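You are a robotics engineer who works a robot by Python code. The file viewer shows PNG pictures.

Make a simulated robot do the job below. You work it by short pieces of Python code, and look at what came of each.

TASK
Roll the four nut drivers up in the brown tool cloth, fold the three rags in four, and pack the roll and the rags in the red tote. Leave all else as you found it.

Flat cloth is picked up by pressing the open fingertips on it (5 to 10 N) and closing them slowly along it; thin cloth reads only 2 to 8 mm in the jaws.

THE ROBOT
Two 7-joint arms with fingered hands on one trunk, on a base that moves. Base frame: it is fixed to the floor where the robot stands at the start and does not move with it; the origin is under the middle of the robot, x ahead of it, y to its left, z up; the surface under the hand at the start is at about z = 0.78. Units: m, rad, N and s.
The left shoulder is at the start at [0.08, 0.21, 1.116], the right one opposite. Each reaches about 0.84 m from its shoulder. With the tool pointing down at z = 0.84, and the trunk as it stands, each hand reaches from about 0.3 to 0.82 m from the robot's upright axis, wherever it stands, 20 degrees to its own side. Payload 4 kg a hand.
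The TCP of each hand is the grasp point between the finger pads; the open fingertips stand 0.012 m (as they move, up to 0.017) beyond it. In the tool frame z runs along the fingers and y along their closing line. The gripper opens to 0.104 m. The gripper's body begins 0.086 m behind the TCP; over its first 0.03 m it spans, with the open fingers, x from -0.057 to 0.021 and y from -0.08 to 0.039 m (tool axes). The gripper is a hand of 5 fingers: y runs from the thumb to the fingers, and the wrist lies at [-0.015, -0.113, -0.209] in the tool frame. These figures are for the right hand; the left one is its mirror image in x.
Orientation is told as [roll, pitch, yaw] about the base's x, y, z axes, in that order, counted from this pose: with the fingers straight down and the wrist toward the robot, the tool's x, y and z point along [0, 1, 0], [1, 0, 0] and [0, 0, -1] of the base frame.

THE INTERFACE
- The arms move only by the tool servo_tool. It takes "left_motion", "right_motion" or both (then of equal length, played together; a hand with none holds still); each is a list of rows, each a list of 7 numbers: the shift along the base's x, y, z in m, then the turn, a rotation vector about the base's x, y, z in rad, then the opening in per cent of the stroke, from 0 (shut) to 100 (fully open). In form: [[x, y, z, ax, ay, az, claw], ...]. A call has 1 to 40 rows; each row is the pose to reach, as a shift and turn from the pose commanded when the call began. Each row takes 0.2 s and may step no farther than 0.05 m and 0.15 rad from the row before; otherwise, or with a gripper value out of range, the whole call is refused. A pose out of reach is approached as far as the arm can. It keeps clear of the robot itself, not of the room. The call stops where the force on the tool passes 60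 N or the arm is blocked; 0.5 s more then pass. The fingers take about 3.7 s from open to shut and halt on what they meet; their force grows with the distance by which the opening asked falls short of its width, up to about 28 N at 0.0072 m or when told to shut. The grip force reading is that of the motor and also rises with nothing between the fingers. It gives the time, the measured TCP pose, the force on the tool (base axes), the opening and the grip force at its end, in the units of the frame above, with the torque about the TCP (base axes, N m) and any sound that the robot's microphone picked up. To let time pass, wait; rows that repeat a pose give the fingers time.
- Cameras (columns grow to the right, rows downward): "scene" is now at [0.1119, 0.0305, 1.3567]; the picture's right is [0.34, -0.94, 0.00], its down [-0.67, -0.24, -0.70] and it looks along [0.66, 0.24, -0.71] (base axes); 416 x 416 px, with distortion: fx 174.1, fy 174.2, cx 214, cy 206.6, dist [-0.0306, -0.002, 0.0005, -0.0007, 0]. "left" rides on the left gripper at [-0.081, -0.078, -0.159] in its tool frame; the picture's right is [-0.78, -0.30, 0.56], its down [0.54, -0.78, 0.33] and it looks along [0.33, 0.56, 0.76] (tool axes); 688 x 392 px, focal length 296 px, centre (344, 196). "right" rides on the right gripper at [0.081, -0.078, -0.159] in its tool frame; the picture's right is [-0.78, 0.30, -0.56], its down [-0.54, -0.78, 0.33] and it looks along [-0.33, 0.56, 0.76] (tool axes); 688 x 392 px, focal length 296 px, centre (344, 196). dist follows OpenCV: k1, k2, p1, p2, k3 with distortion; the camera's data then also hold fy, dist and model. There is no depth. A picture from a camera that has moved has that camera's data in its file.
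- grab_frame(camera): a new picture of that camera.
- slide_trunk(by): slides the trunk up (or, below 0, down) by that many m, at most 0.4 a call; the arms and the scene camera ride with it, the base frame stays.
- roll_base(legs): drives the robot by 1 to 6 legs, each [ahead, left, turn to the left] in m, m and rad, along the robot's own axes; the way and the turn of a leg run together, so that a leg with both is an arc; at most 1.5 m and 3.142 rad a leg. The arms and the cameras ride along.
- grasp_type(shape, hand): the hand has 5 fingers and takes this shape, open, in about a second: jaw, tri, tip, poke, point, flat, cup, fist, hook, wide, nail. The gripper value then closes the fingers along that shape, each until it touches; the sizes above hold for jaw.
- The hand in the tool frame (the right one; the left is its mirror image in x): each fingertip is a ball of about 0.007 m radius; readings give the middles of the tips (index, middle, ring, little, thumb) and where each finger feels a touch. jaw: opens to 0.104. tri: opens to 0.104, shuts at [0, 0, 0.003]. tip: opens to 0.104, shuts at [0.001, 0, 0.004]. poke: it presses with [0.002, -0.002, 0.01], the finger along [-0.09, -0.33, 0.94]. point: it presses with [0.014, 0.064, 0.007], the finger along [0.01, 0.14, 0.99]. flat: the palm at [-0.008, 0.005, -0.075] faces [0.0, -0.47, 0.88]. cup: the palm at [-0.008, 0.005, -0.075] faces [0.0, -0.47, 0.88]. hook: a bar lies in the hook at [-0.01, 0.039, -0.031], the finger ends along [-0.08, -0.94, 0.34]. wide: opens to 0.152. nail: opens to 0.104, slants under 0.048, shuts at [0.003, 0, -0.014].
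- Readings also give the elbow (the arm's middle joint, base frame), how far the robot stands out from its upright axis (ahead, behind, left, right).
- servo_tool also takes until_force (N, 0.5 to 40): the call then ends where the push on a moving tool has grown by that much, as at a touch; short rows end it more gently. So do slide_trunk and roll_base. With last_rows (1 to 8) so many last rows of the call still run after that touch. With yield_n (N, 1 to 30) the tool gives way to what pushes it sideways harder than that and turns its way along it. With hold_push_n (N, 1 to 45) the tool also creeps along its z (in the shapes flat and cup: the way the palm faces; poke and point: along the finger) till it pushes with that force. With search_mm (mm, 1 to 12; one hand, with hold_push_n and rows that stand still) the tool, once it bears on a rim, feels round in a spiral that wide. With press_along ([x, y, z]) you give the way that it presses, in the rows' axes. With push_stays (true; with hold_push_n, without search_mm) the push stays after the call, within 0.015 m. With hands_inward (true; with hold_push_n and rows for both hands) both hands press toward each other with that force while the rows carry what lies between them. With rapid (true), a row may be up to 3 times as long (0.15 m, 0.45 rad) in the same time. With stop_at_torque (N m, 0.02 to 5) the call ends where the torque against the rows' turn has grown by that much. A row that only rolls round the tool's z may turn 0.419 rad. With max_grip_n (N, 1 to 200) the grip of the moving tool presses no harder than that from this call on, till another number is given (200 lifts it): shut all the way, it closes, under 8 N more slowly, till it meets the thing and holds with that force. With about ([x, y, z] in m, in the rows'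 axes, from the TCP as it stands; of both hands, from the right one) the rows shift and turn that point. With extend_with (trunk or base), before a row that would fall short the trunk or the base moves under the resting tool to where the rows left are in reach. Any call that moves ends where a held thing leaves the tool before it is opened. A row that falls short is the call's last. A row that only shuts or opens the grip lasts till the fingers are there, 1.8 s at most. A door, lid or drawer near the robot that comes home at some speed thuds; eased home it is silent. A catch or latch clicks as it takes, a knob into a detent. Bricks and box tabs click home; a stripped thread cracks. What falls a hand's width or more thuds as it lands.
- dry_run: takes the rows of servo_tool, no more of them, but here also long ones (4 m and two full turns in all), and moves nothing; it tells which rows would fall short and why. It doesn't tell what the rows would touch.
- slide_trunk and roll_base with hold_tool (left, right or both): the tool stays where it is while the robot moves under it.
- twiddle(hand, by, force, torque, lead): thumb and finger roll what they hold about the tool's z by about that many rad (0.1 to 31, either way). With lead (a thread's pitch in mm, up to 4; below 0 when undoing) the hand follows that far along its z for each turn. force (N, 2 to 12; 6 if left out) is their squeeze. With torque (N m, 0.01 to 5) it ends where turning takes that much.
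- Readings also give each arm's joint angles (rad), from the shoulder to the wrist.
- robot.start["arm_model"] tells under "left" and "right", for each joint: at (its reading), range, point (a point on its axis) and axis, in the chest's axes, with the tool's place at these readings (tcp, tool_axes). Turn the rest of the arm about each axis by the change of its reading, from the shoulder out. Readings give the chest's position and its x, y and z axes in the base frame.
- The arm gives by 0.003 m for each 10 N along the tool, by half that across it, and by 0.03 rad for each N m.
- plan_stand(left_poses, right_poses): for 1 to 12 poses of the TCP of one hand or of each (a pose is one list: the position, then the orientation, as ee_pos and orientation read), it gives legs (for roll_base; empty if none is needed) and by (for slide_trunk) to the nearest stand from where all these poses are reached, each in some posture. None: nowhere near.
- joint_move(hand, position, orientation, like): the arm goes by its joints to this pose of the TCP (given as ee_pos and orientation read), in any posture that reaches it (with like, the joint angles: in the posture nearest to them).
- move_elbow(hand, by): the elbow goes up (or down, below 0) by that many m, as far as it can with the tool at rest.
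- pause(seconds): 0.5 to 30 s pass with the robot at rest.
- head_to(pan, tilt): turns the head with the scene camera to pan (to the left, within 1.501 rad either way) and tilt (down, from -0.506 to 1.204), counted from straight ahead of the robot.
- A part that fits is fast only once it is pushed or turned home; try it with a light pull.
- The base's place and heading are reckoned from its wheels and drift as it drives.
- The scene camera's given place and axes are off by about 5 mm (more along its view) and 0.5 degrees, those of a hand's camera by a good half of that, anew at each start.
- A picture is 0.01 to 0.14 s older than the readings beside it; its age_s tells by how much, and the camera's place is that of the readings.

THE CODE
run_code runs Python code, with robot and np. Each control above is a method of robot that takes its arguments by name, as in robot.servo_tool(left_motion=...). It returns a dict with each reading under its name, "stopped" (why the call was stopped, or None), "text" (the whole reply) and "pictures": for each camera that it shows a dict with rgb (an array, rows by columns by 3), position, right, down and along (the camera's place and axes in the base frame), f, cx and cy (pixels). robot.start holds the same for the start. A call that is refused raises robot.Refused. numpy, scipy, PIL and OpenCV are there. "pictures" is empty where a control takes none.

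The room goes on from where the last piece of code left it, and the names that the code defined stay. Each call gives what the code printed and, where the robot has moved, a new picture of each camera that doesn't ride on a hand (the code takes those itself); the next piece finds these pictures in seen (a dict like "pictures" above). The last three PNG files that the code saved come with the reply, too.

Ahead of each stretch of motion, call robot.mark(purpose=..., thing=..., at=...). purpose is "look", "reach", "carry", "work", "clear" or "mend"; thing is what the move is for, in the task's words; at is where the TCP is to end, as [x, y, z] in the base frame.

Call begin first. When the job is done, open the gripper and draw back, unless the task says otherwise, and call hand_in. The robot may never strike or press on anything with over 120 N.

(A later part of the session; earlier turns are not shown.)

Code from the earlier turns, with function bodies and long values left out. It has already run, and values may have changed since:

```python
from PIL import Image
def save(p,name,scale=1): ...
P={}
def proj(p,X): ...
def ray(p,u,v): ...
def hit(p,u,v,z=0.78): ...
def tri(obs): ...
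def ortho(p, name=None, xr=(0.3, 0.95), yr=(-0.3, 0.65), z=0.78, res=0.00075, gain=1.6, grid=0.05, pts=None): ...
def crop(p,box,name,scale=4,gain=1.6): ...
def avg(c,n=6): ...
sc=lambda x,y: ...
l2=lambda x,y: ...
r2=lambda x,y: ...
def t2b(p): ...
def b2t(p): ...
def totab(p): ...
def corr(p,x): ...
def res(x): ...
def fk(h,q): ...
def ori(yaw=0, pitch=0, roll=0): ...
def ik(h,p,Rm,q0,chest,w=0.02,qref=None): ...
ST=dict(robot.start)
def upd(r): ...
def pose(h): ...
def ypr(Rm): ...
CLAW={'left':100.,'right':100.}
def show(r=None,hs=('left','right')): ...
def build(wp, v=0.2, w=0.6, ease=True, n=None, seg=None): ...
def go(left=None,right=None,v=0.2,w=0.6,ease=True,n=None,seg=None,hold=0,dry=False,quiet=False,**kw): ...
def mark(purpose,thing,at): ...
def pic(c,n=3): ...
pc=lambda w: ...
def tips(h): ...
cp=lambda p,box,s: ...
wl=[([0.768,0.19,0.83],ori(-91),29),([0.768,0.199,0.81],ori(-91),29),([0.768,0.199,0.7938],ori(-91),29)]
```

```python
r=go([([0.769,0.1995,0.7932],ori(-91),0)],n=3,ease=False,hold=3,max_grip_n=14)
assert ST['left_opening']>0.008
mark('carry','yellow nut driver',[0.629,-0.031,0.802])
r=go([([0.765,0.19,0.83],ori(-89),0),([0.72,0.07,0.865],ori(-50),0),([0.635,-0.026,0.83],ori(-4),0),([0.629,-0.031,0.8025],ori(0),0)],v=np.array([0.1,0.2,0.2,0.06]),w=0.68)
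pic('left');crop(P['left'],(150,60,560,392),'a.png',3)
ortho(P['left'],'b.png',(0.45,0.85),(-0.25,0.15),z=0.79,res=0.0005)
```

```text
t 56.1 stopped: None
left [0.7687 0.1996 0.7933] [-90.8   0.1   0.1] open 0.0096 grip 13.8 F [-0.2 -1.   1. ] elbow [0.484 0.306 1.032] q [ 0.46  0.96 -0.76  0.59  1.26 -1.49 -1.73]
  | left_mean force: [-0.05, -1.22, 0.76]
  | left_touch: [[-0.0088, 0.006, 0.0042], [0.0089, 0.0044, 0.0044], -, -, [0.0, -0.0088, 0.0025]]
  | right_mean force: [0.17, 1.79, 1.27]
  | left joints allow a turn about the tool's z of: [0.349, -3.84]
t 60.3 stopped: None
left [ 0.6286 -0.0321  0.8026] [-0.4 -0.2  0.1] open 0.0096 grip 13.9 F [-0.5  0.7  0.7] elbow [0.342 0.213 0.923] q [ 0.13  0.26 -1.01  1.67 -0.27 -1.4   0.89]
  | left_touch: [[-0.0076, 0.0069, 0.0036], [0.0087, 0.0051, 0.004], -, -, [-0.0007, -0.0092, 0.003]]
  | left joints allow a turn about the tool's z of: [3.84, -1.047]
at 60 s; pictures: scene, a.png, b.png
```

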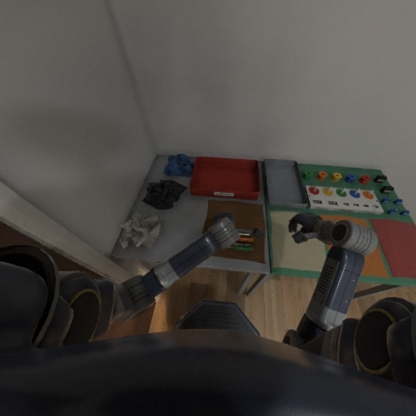

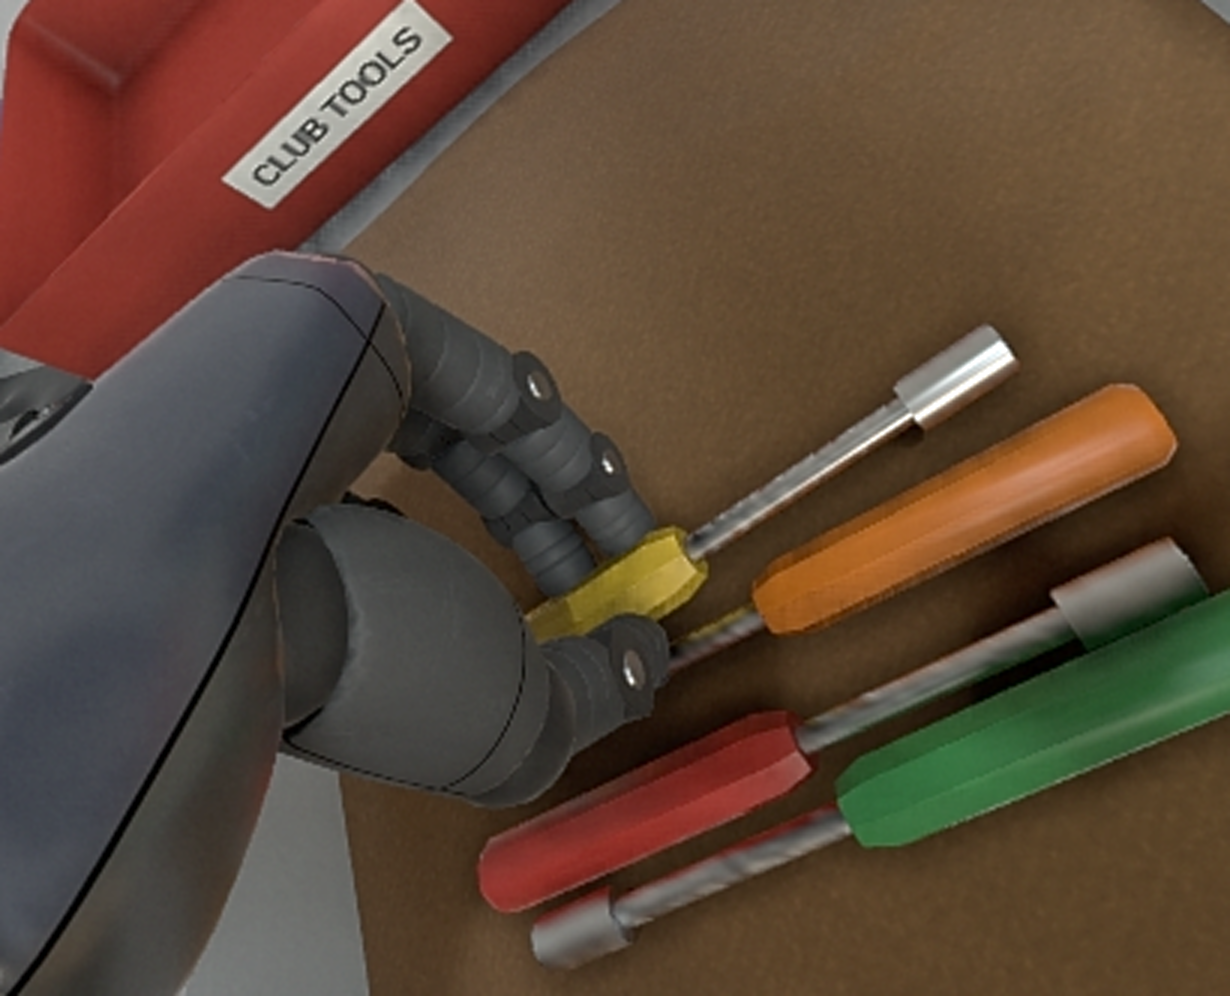

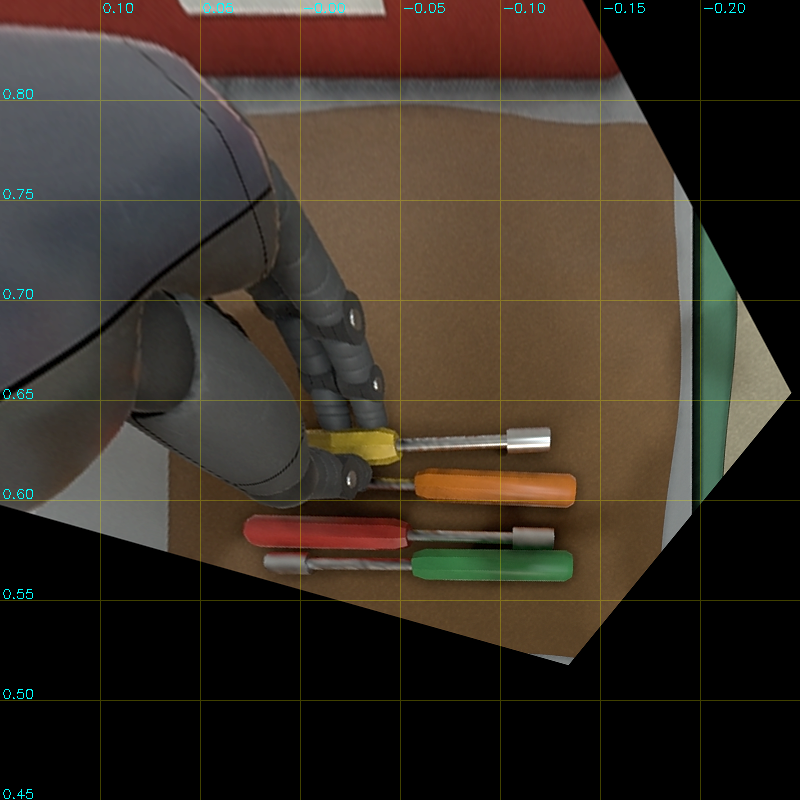

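```python
mark('clear','yellow nut driver',[0.62,-0.03,0.84])
go([([0.6275,-0.032,0.8015],None,22)],n=1,hold=1,quiet=True)
mark('reach','brown tool cloth',[0.545,0.052,0.80])
wl=[([0.626,-0.03,0.838],None,23),([0.56,0.05,0.84],ori(-8),27),([0.545,0.052,0.803],ori(-10),27)]
wr=[([0.595,-0.265,0.875],None,24),([0.555,-0.175,0.84],ori(10),27),([0.543,-0.160,0.803],ori(10),27)]
go(wl,wr,v=np.array([0.1,0.18,0.08]),dry=True)
```

```text
9 rows; every row is in reach
left fingertips at the last pose, as now bent (base frame): [[0.538, 0.162, 0.799], [0.537, 0.179, 0.799], [0.513, 0.194, 0.866], [0.511, 0.205, 0.872], [0.499, 0.168, 0.8]]
right fingertips at the last pose, as now bent (base frame): [[0.579, -0.023, 0.799], [0.585, -0.038, 0.799], [0.568, -0.063, 0.859], [0.571, -0.075, 0.865], [0.546, -0.045, 0.8]]
at 61 s; pictures: scene
```

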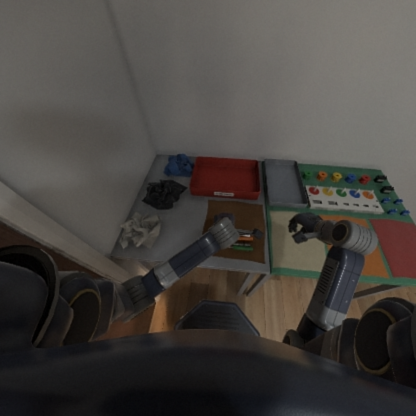

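```python
r=go(wl,wr,v=np.array([0.1,0.18,0.08]))
def views(xr=(0.45,0.85),yr=(-0.25,0.15),z=0.783,res=0.0005,raw=True,scale=2):
    for c in('scene','left','right'): pic(c)
    o=np.hstack([ortho(P[c],None,xr,yr,z=z,res=res) for c in('left','right')]);Image.fromarray(o).save('a.png')
    if raw:
        Image.fromarray(np.vstack([crop(P[c],(0,0,688,392),None,scale) for c in('left','right')])).save('b.png')
    ortho(P['scene'],'c.png',xr,yr,z=z,res=res*1.3)
views()
print(tips('left'),tips('right'))
```

```text
t 64.3 stopped: None
left [0.5451 0.0531 0.8035] [-9.7 -0.1 -0.3] open 0.0264 grip 0.0 F [-2.2  0.2 -0.1] elbow [0.148 0.145 0.947] q [ 0.4  -0.41 -0.71  2.05 -0.3  -1.08  0.05]
right [ 0.5434 -0.1592  0.8035] [ 9.9 -0.1 -0. ] open 0.0278 grip 0.0 F [0.7 1.8 0.5] elbow [ 0.141 -0.206  0.95 ] q [ 0.24 -0.42 -0.34  2.12 -0.06 -1.08 -0.13]
  | left joints allow a turn about the tool's z of: [4.363, -0.524]
  | right joints allow a turn about the tool's z of: [2.443, -1.745]
[[0.5648 0.0402 0.7987]
 [0.567  0.0572 0.7995]
 [0.5426 0.0791 0.8592]
 [0.5436 0.0916 0.8653]
 [0.5229 0.0569 0.8008]] [[ 0.5619 -0.1478  0.799 ]
 [ 0.5651 -0.1638  0.7994]
 [ 0.5414 -0.185   0.8591]
 [ 0.5424 -0.1971  0.8662]
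 [ 0.5223 -0.1633  0.8001]]
at 64 s; pictures: scene, a.png, b.png, c.png
```

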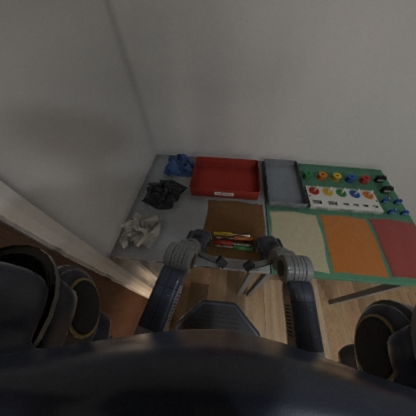

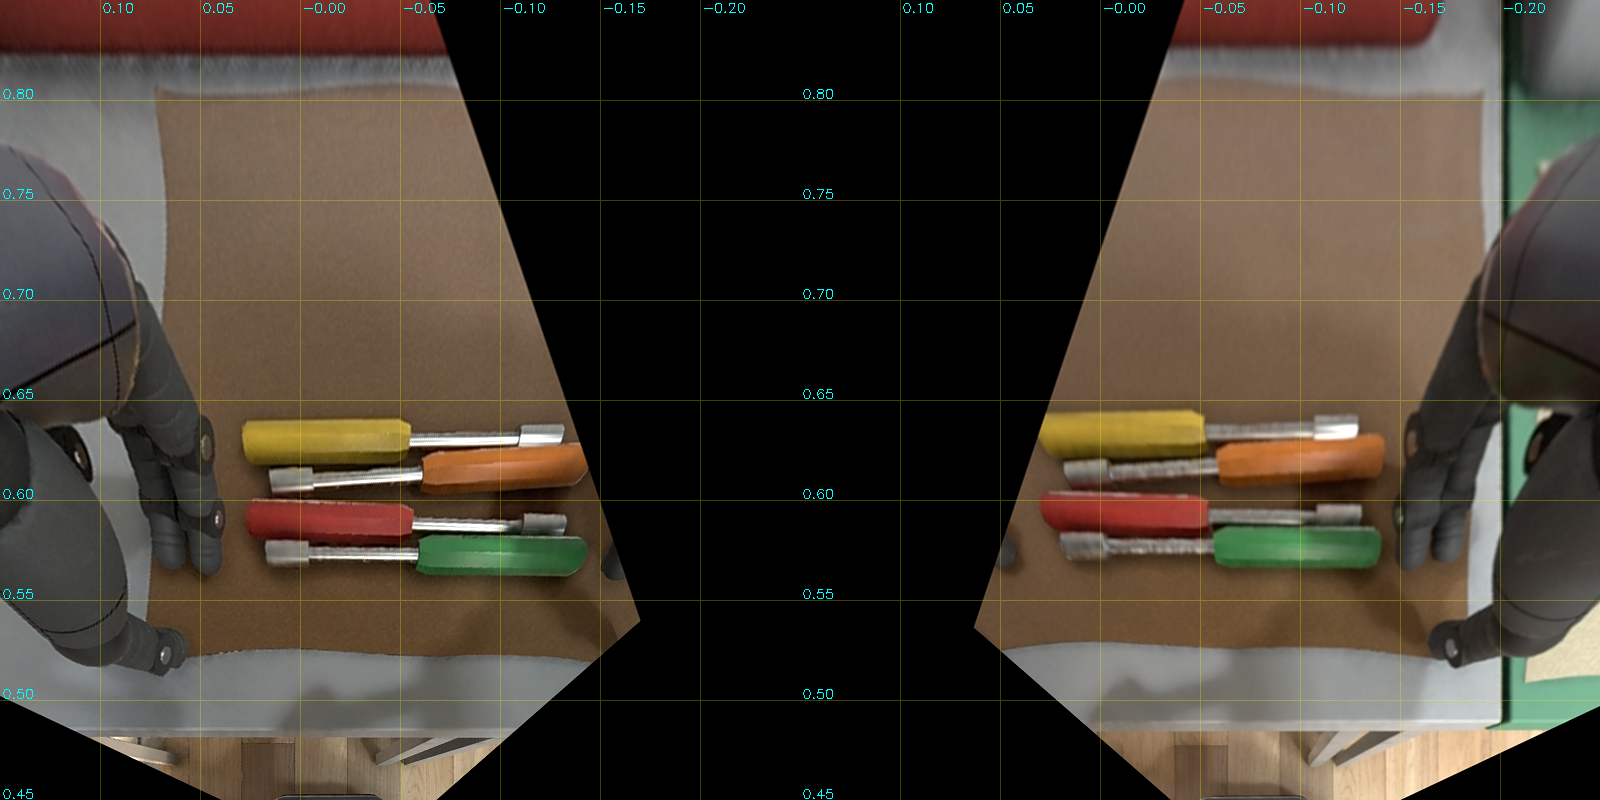

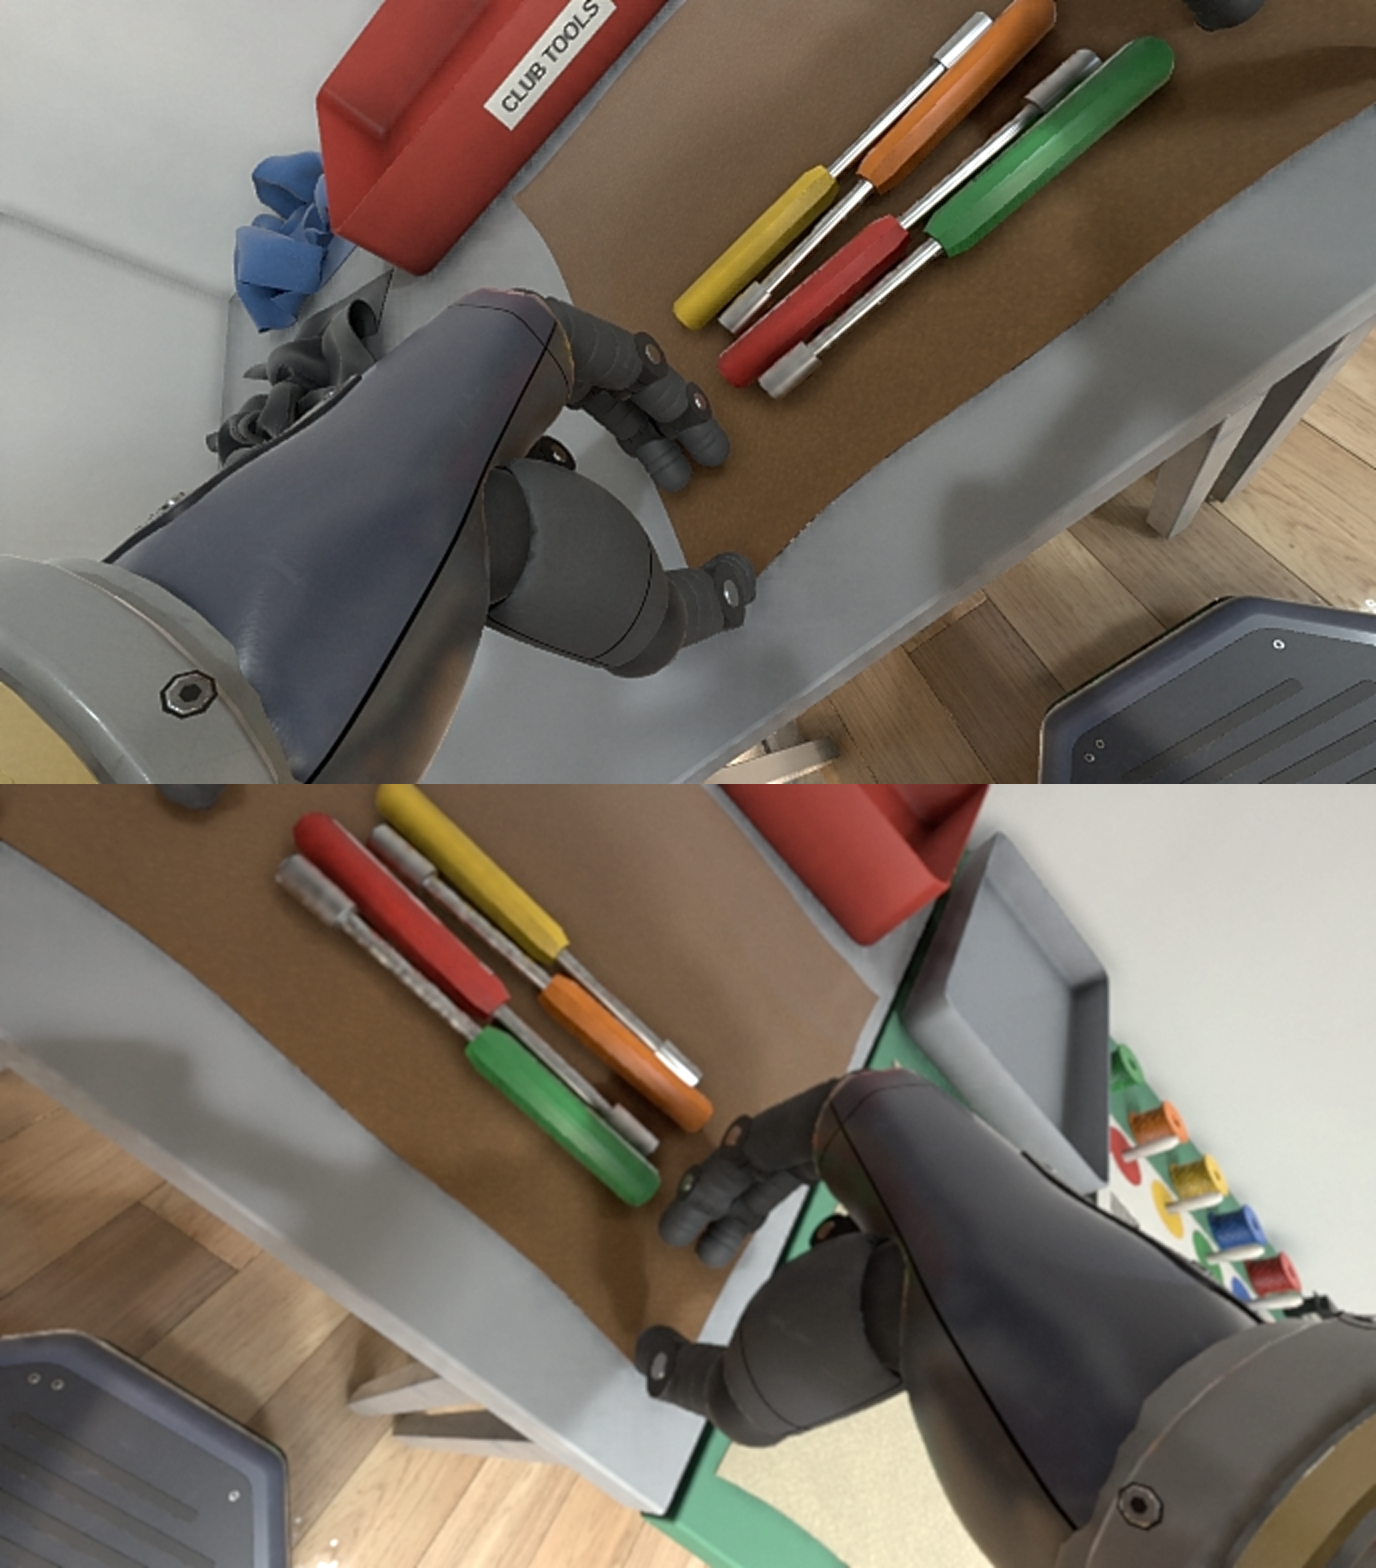

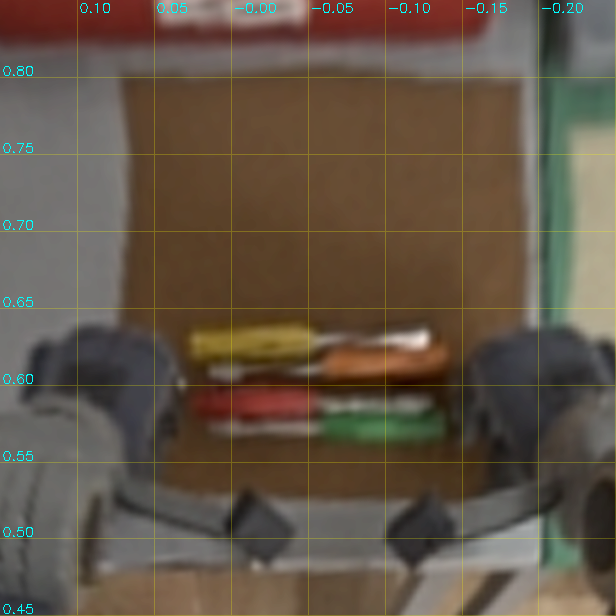

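```python
def pinch(hs,push=7,rows=8,pre=3,post=3,shift=None,to=0,**kw):
    m={}
    for h in hs:
        c=CLAW[h];sh=np.zeros(3) if shift is None else t2b(shift[h])
        m[h+'_motion']=[[0,0,0,0,0,0,c]]*pre+[list(sh*(i+1)/rows)+[0,0,0,c+(to-c)*(i+1)/rows] for i in range(rows)]+[list(sh)+[0,0,0,to]]*post
    r=upd(robot.servo_tool(**m,hold_push_n=push,**kw))
    for h in hs: CLAW[h]=to
    show(r,hs);return r
go([([0.550,0.053,0.7945],None,27)],[([0.549,-0.160,0.7945],None,27)],v=0.03)
r=pinch(('left','right'),max_grip_n=25)
views()
```

```text
t 65.9 stopped: None
left [0.5491 0.0517 0.794 ] [-9.7 -0.1 -0.3] open 0.0264 grip 0.2 F [-1.1 -0.1  0.9] elbow [0.15  0.147 0.946] q [ 0.41 -0.4  -0.7   2.02 -0.29 -1.06  0.06]
right [ 0.5493 -0.1599  0.7942] [ 9.9 -0.1 -0. ] open 0.0278 grip 0.1 F [-0.6  1.   1. ] elbow [ 0.145 -0.207  0.947] q [ 0.24 -0.4  -0.34  2.08 -0.05 -1.06 -0.13]
  | left joints allow a turn about the tool's z of: [4.363, -0.698]
  | right joints allow a turn about the tool's z of: [2.443, -1.745]
t 70.0 stopped: None
left [0.55   0.0532 0.7919] [-9.6  0.4 -0.4] open 0.0052 grip 24.7 F [-0.3 -1.1  7.7] elbow [0.149 0.146 0.946] q [ 0.4  -0.41 -0.69  2.01 -0.28 -1.03  0.05]
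right [ 0.5493 -0.159   0.7917] [9.9 0.5 0.1] open 0.0043 grip 25.4 F [0.8 2.7 7.7] elbow [ 0.143 -0.207  0.949] q [ 0.24 -0.41 -0.33  2.07 -0.04 -1.03 -0.14]
  | left_mean force: [-0.91, -1.56, 6.37]
  | right_mean force: [0.56, 1.72, 6.18]
  | left joints allow a turn about the tool's z of: [4.363, -0.524]
  | right joints allow a turn about the tool's z of: [2.443, -1.745]
at 70 s; pictures: scene, a.png, b.png, c.png
```

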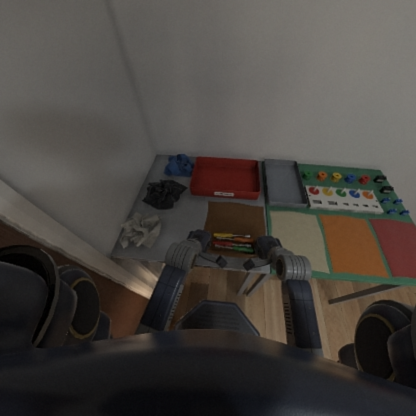

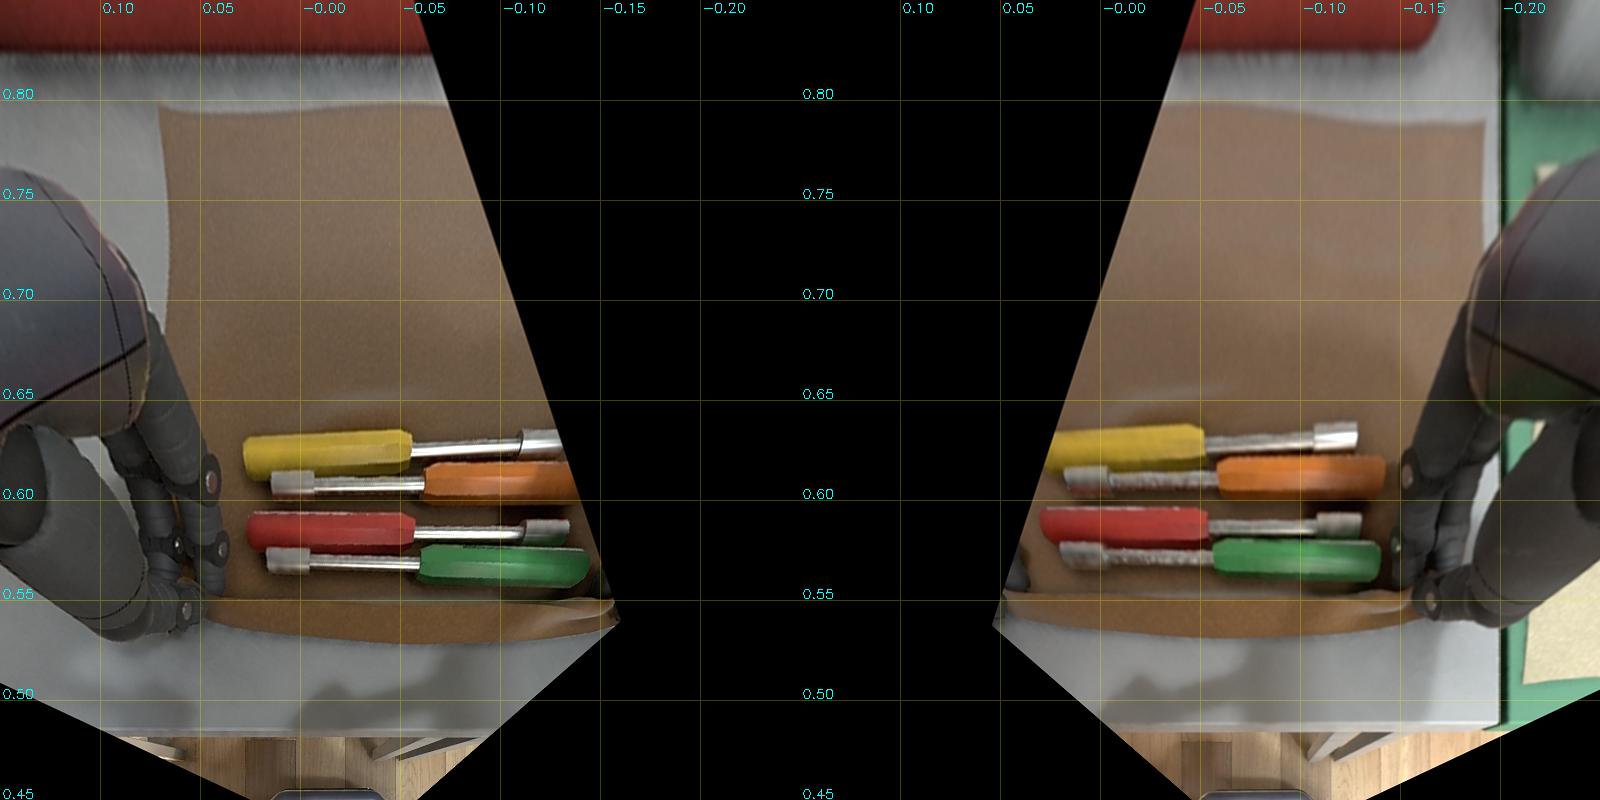

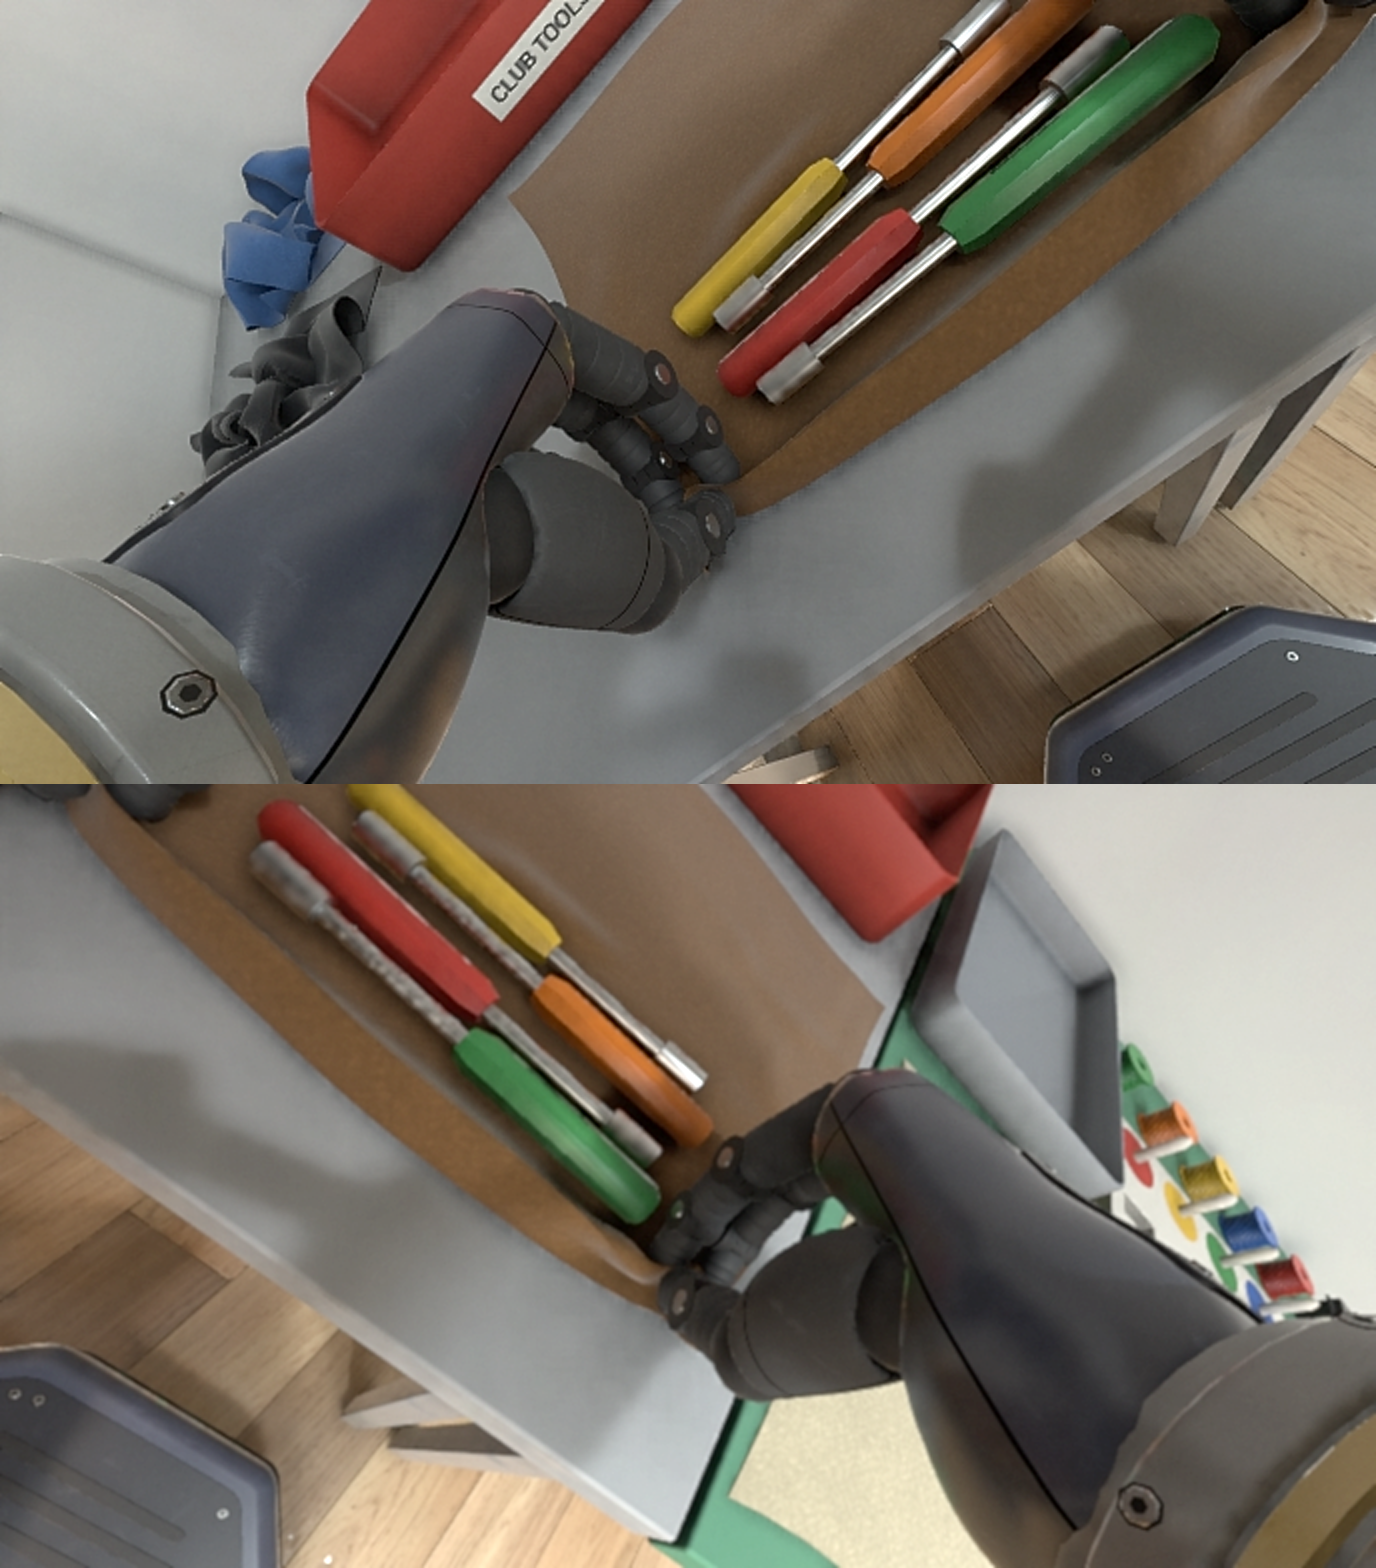

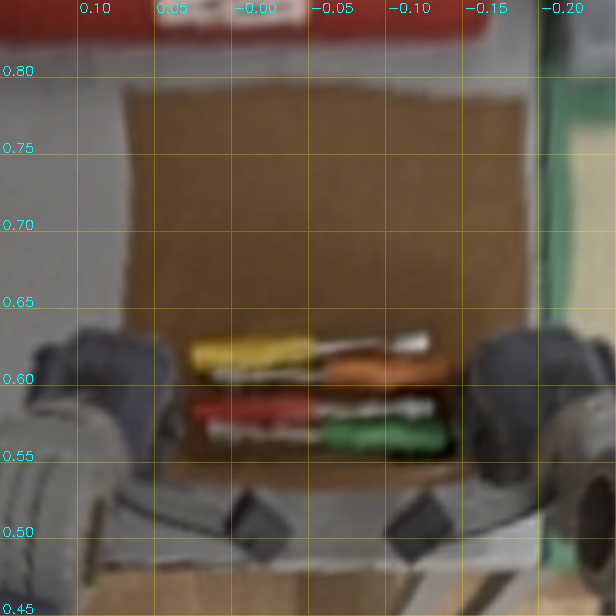

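```python
mark('work','brown tool cloth',[0.575,0.053,0.85])
r=go([([0.556,0.054,0.82],None,0),([0.572,0.055,0.85],None,0)],[([0.556,-0.160,0.82],None,0),([0.572,-0.161,0.85],None,0)],v=0.04)
views()
```

```text
t 72.3 stopped: None
left [0.5711 0.0539 0.8468] [-9.7 -0.2 -0.2] open 0.0038 grip 24.7 F [-1.7 -0.7 -1.5] elbow [0.203 0.169 0.925] q [ 0.43 -0.2  -0.82  2.1  -0.25 -1.32  0.14]
right [ 0.5716 -0.1612  0.8456] [ 9.9 -0.   0. ] open 0.0023 grip 25.1 F [-0.5  2.6 -0.5] elbow [ 0.19  -0.219  0.929] q [ 0.24 -0.24 -0.38  2.16 -0.04 -1.3  -0.08]
  | left joints allow a turn about the tool's z of: [4.189, -0.873]
  | right joints allow a turn about the tool's z of: [1.222, -4.189]
at 73 s; pictures: scene, a.png, b.png, c.png
```

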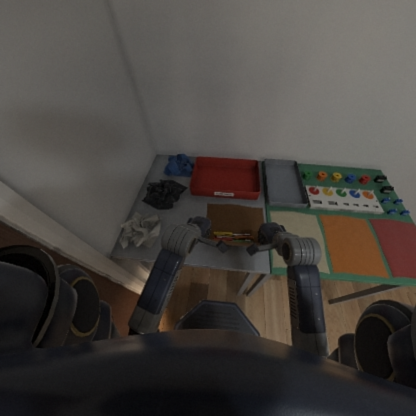

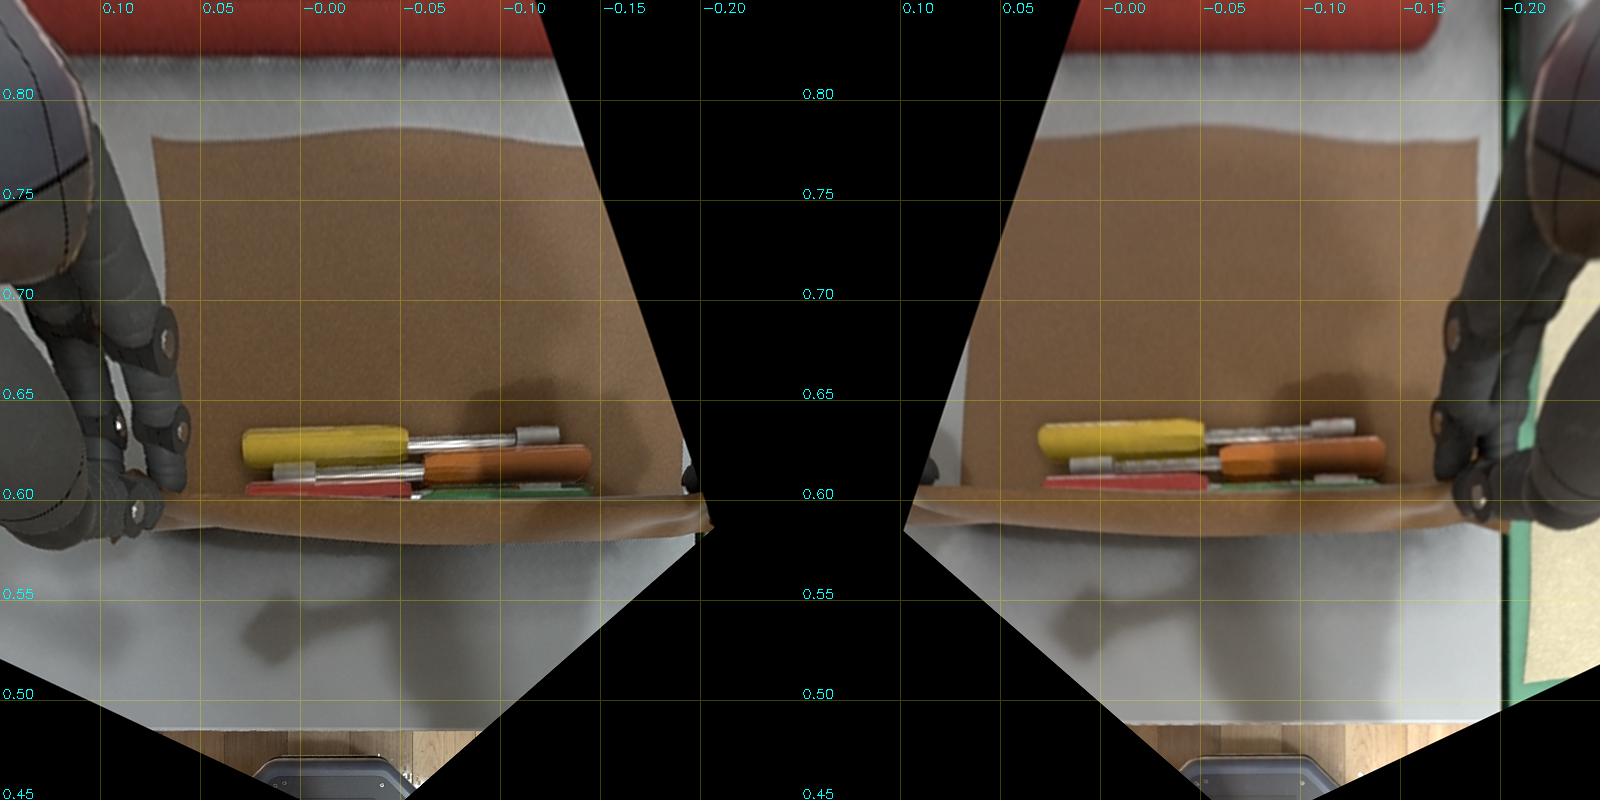

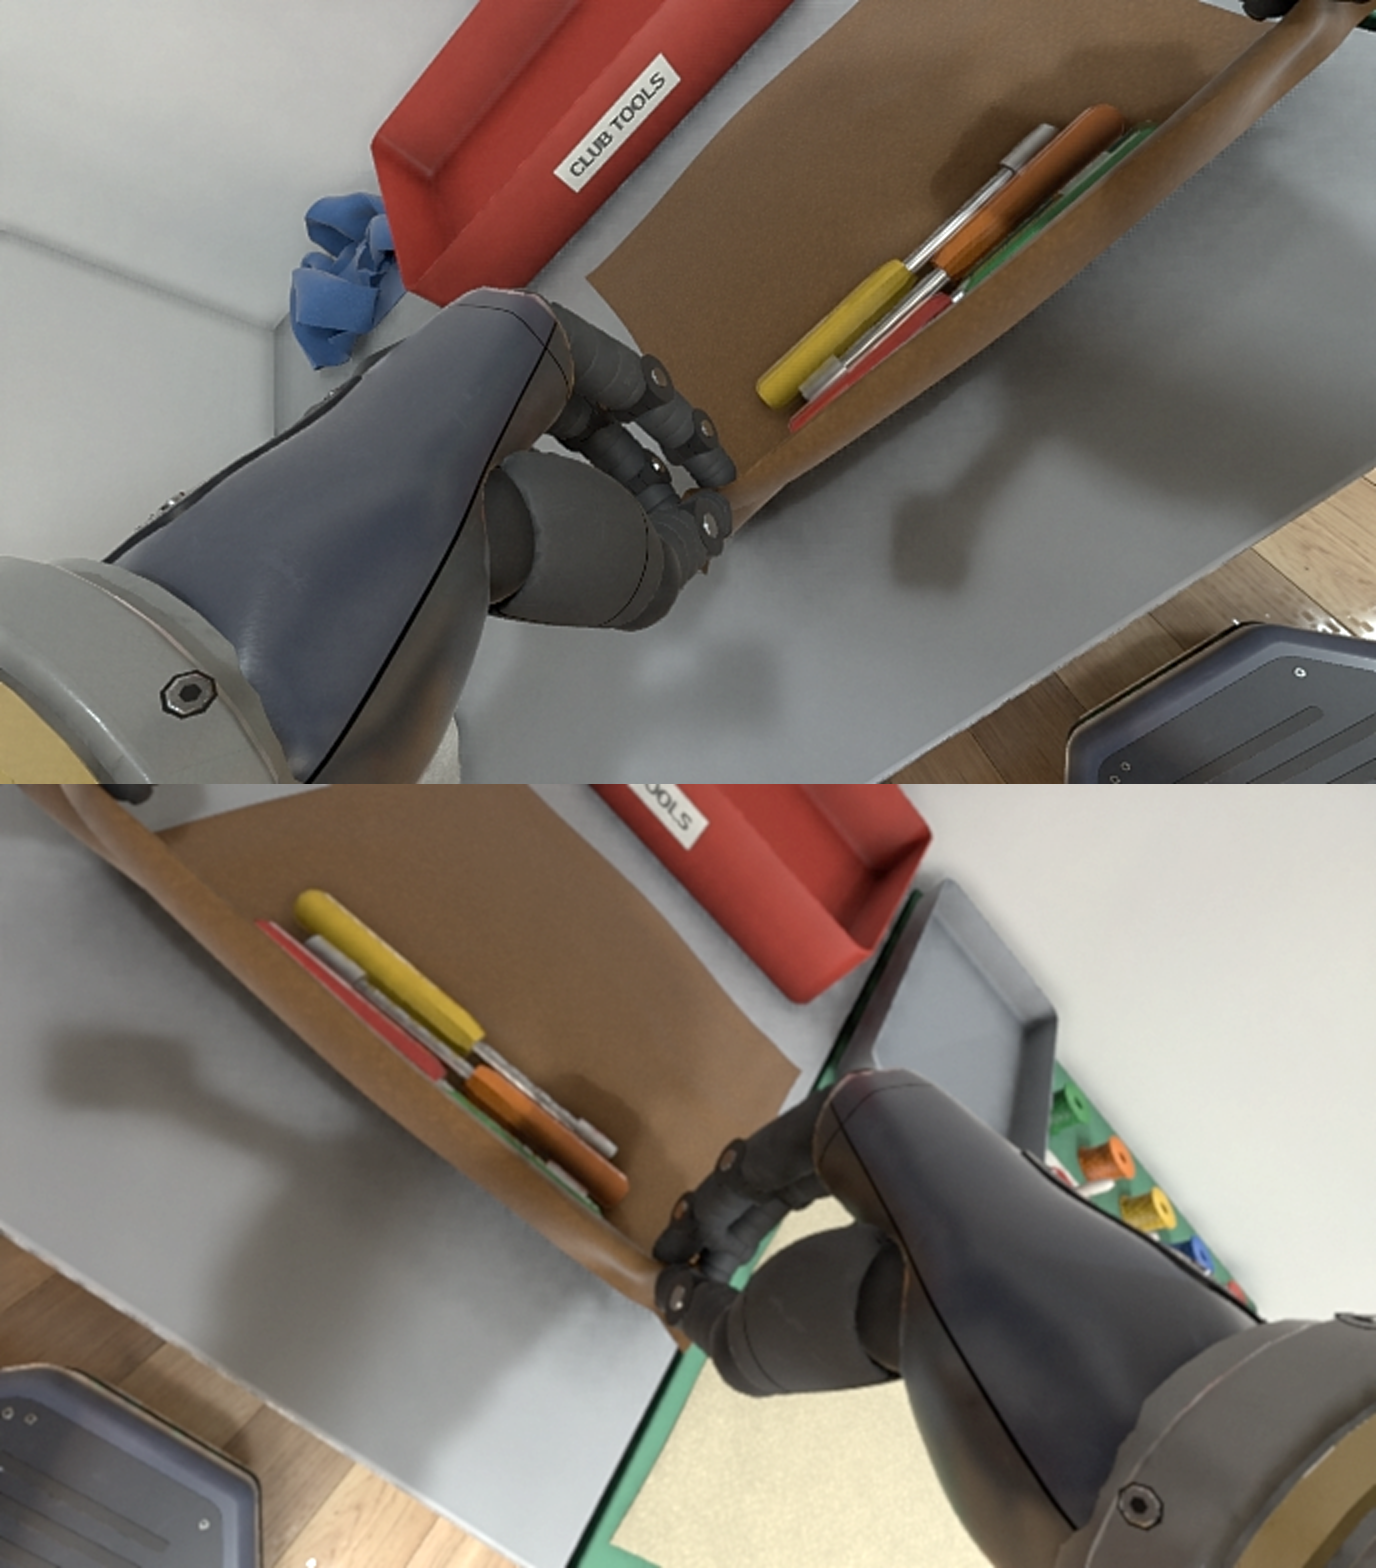

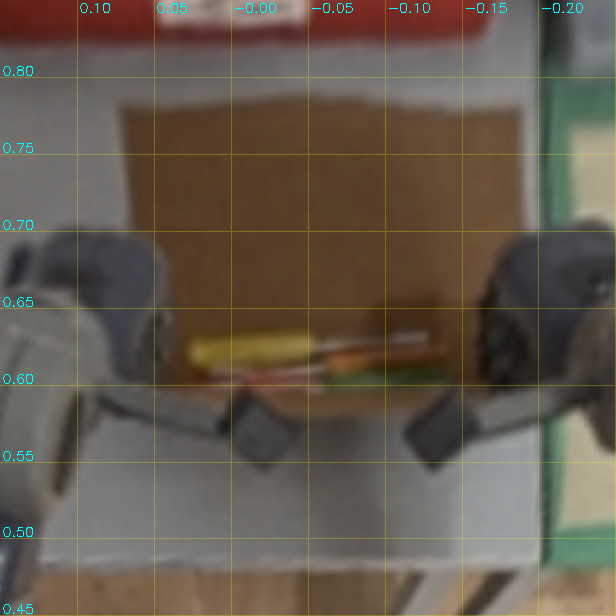

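```python
mark('work','brown tool cloth',[0.655,0.055,0.815])
path=[(0.605,0.844),(0.635,0.832),(0.655,0.815)]
r=go([([a,0.055,z],ori(-10,-8*(i+1)/3*2),0) for i,(a,z) in enumerate(path)],[([a,-0.161,z],ori(10,-8*(i+1)/3*2),0) for i,(a,z) in enumerate(path)],v=0.045)
views()
```

```text
t 75.8 stopped: None
left [0.6554 0.0551 0.8154] [-10.  -16.1  -0.2] open 0.0038 grip 24.8 F [-1.  -3.3 -0.4] elbow [0.375 0.236 0.937] q [ 0.33  0.42 -0.85  1.62  0.19 -1.55  0.38]
right [ 0.6556 -0.1609  0.8151] [ 10.2 -16.    0.1] open 0.0023 grip 25.3 F [-0.9  1.8  1.3] elbow [ 0.34  -0.253  0.923] q [ 0.19  0.28 -0.4   1.68  0.1  -1.57  0.06]
  | left joints allow a turn about the tool's z of: [2.618, -1.047]
  | right joints allow a turn about the tool's z of: [1.222, -2.618]
at 77 s; pictures: scene, a.png, b.png, c.png
```

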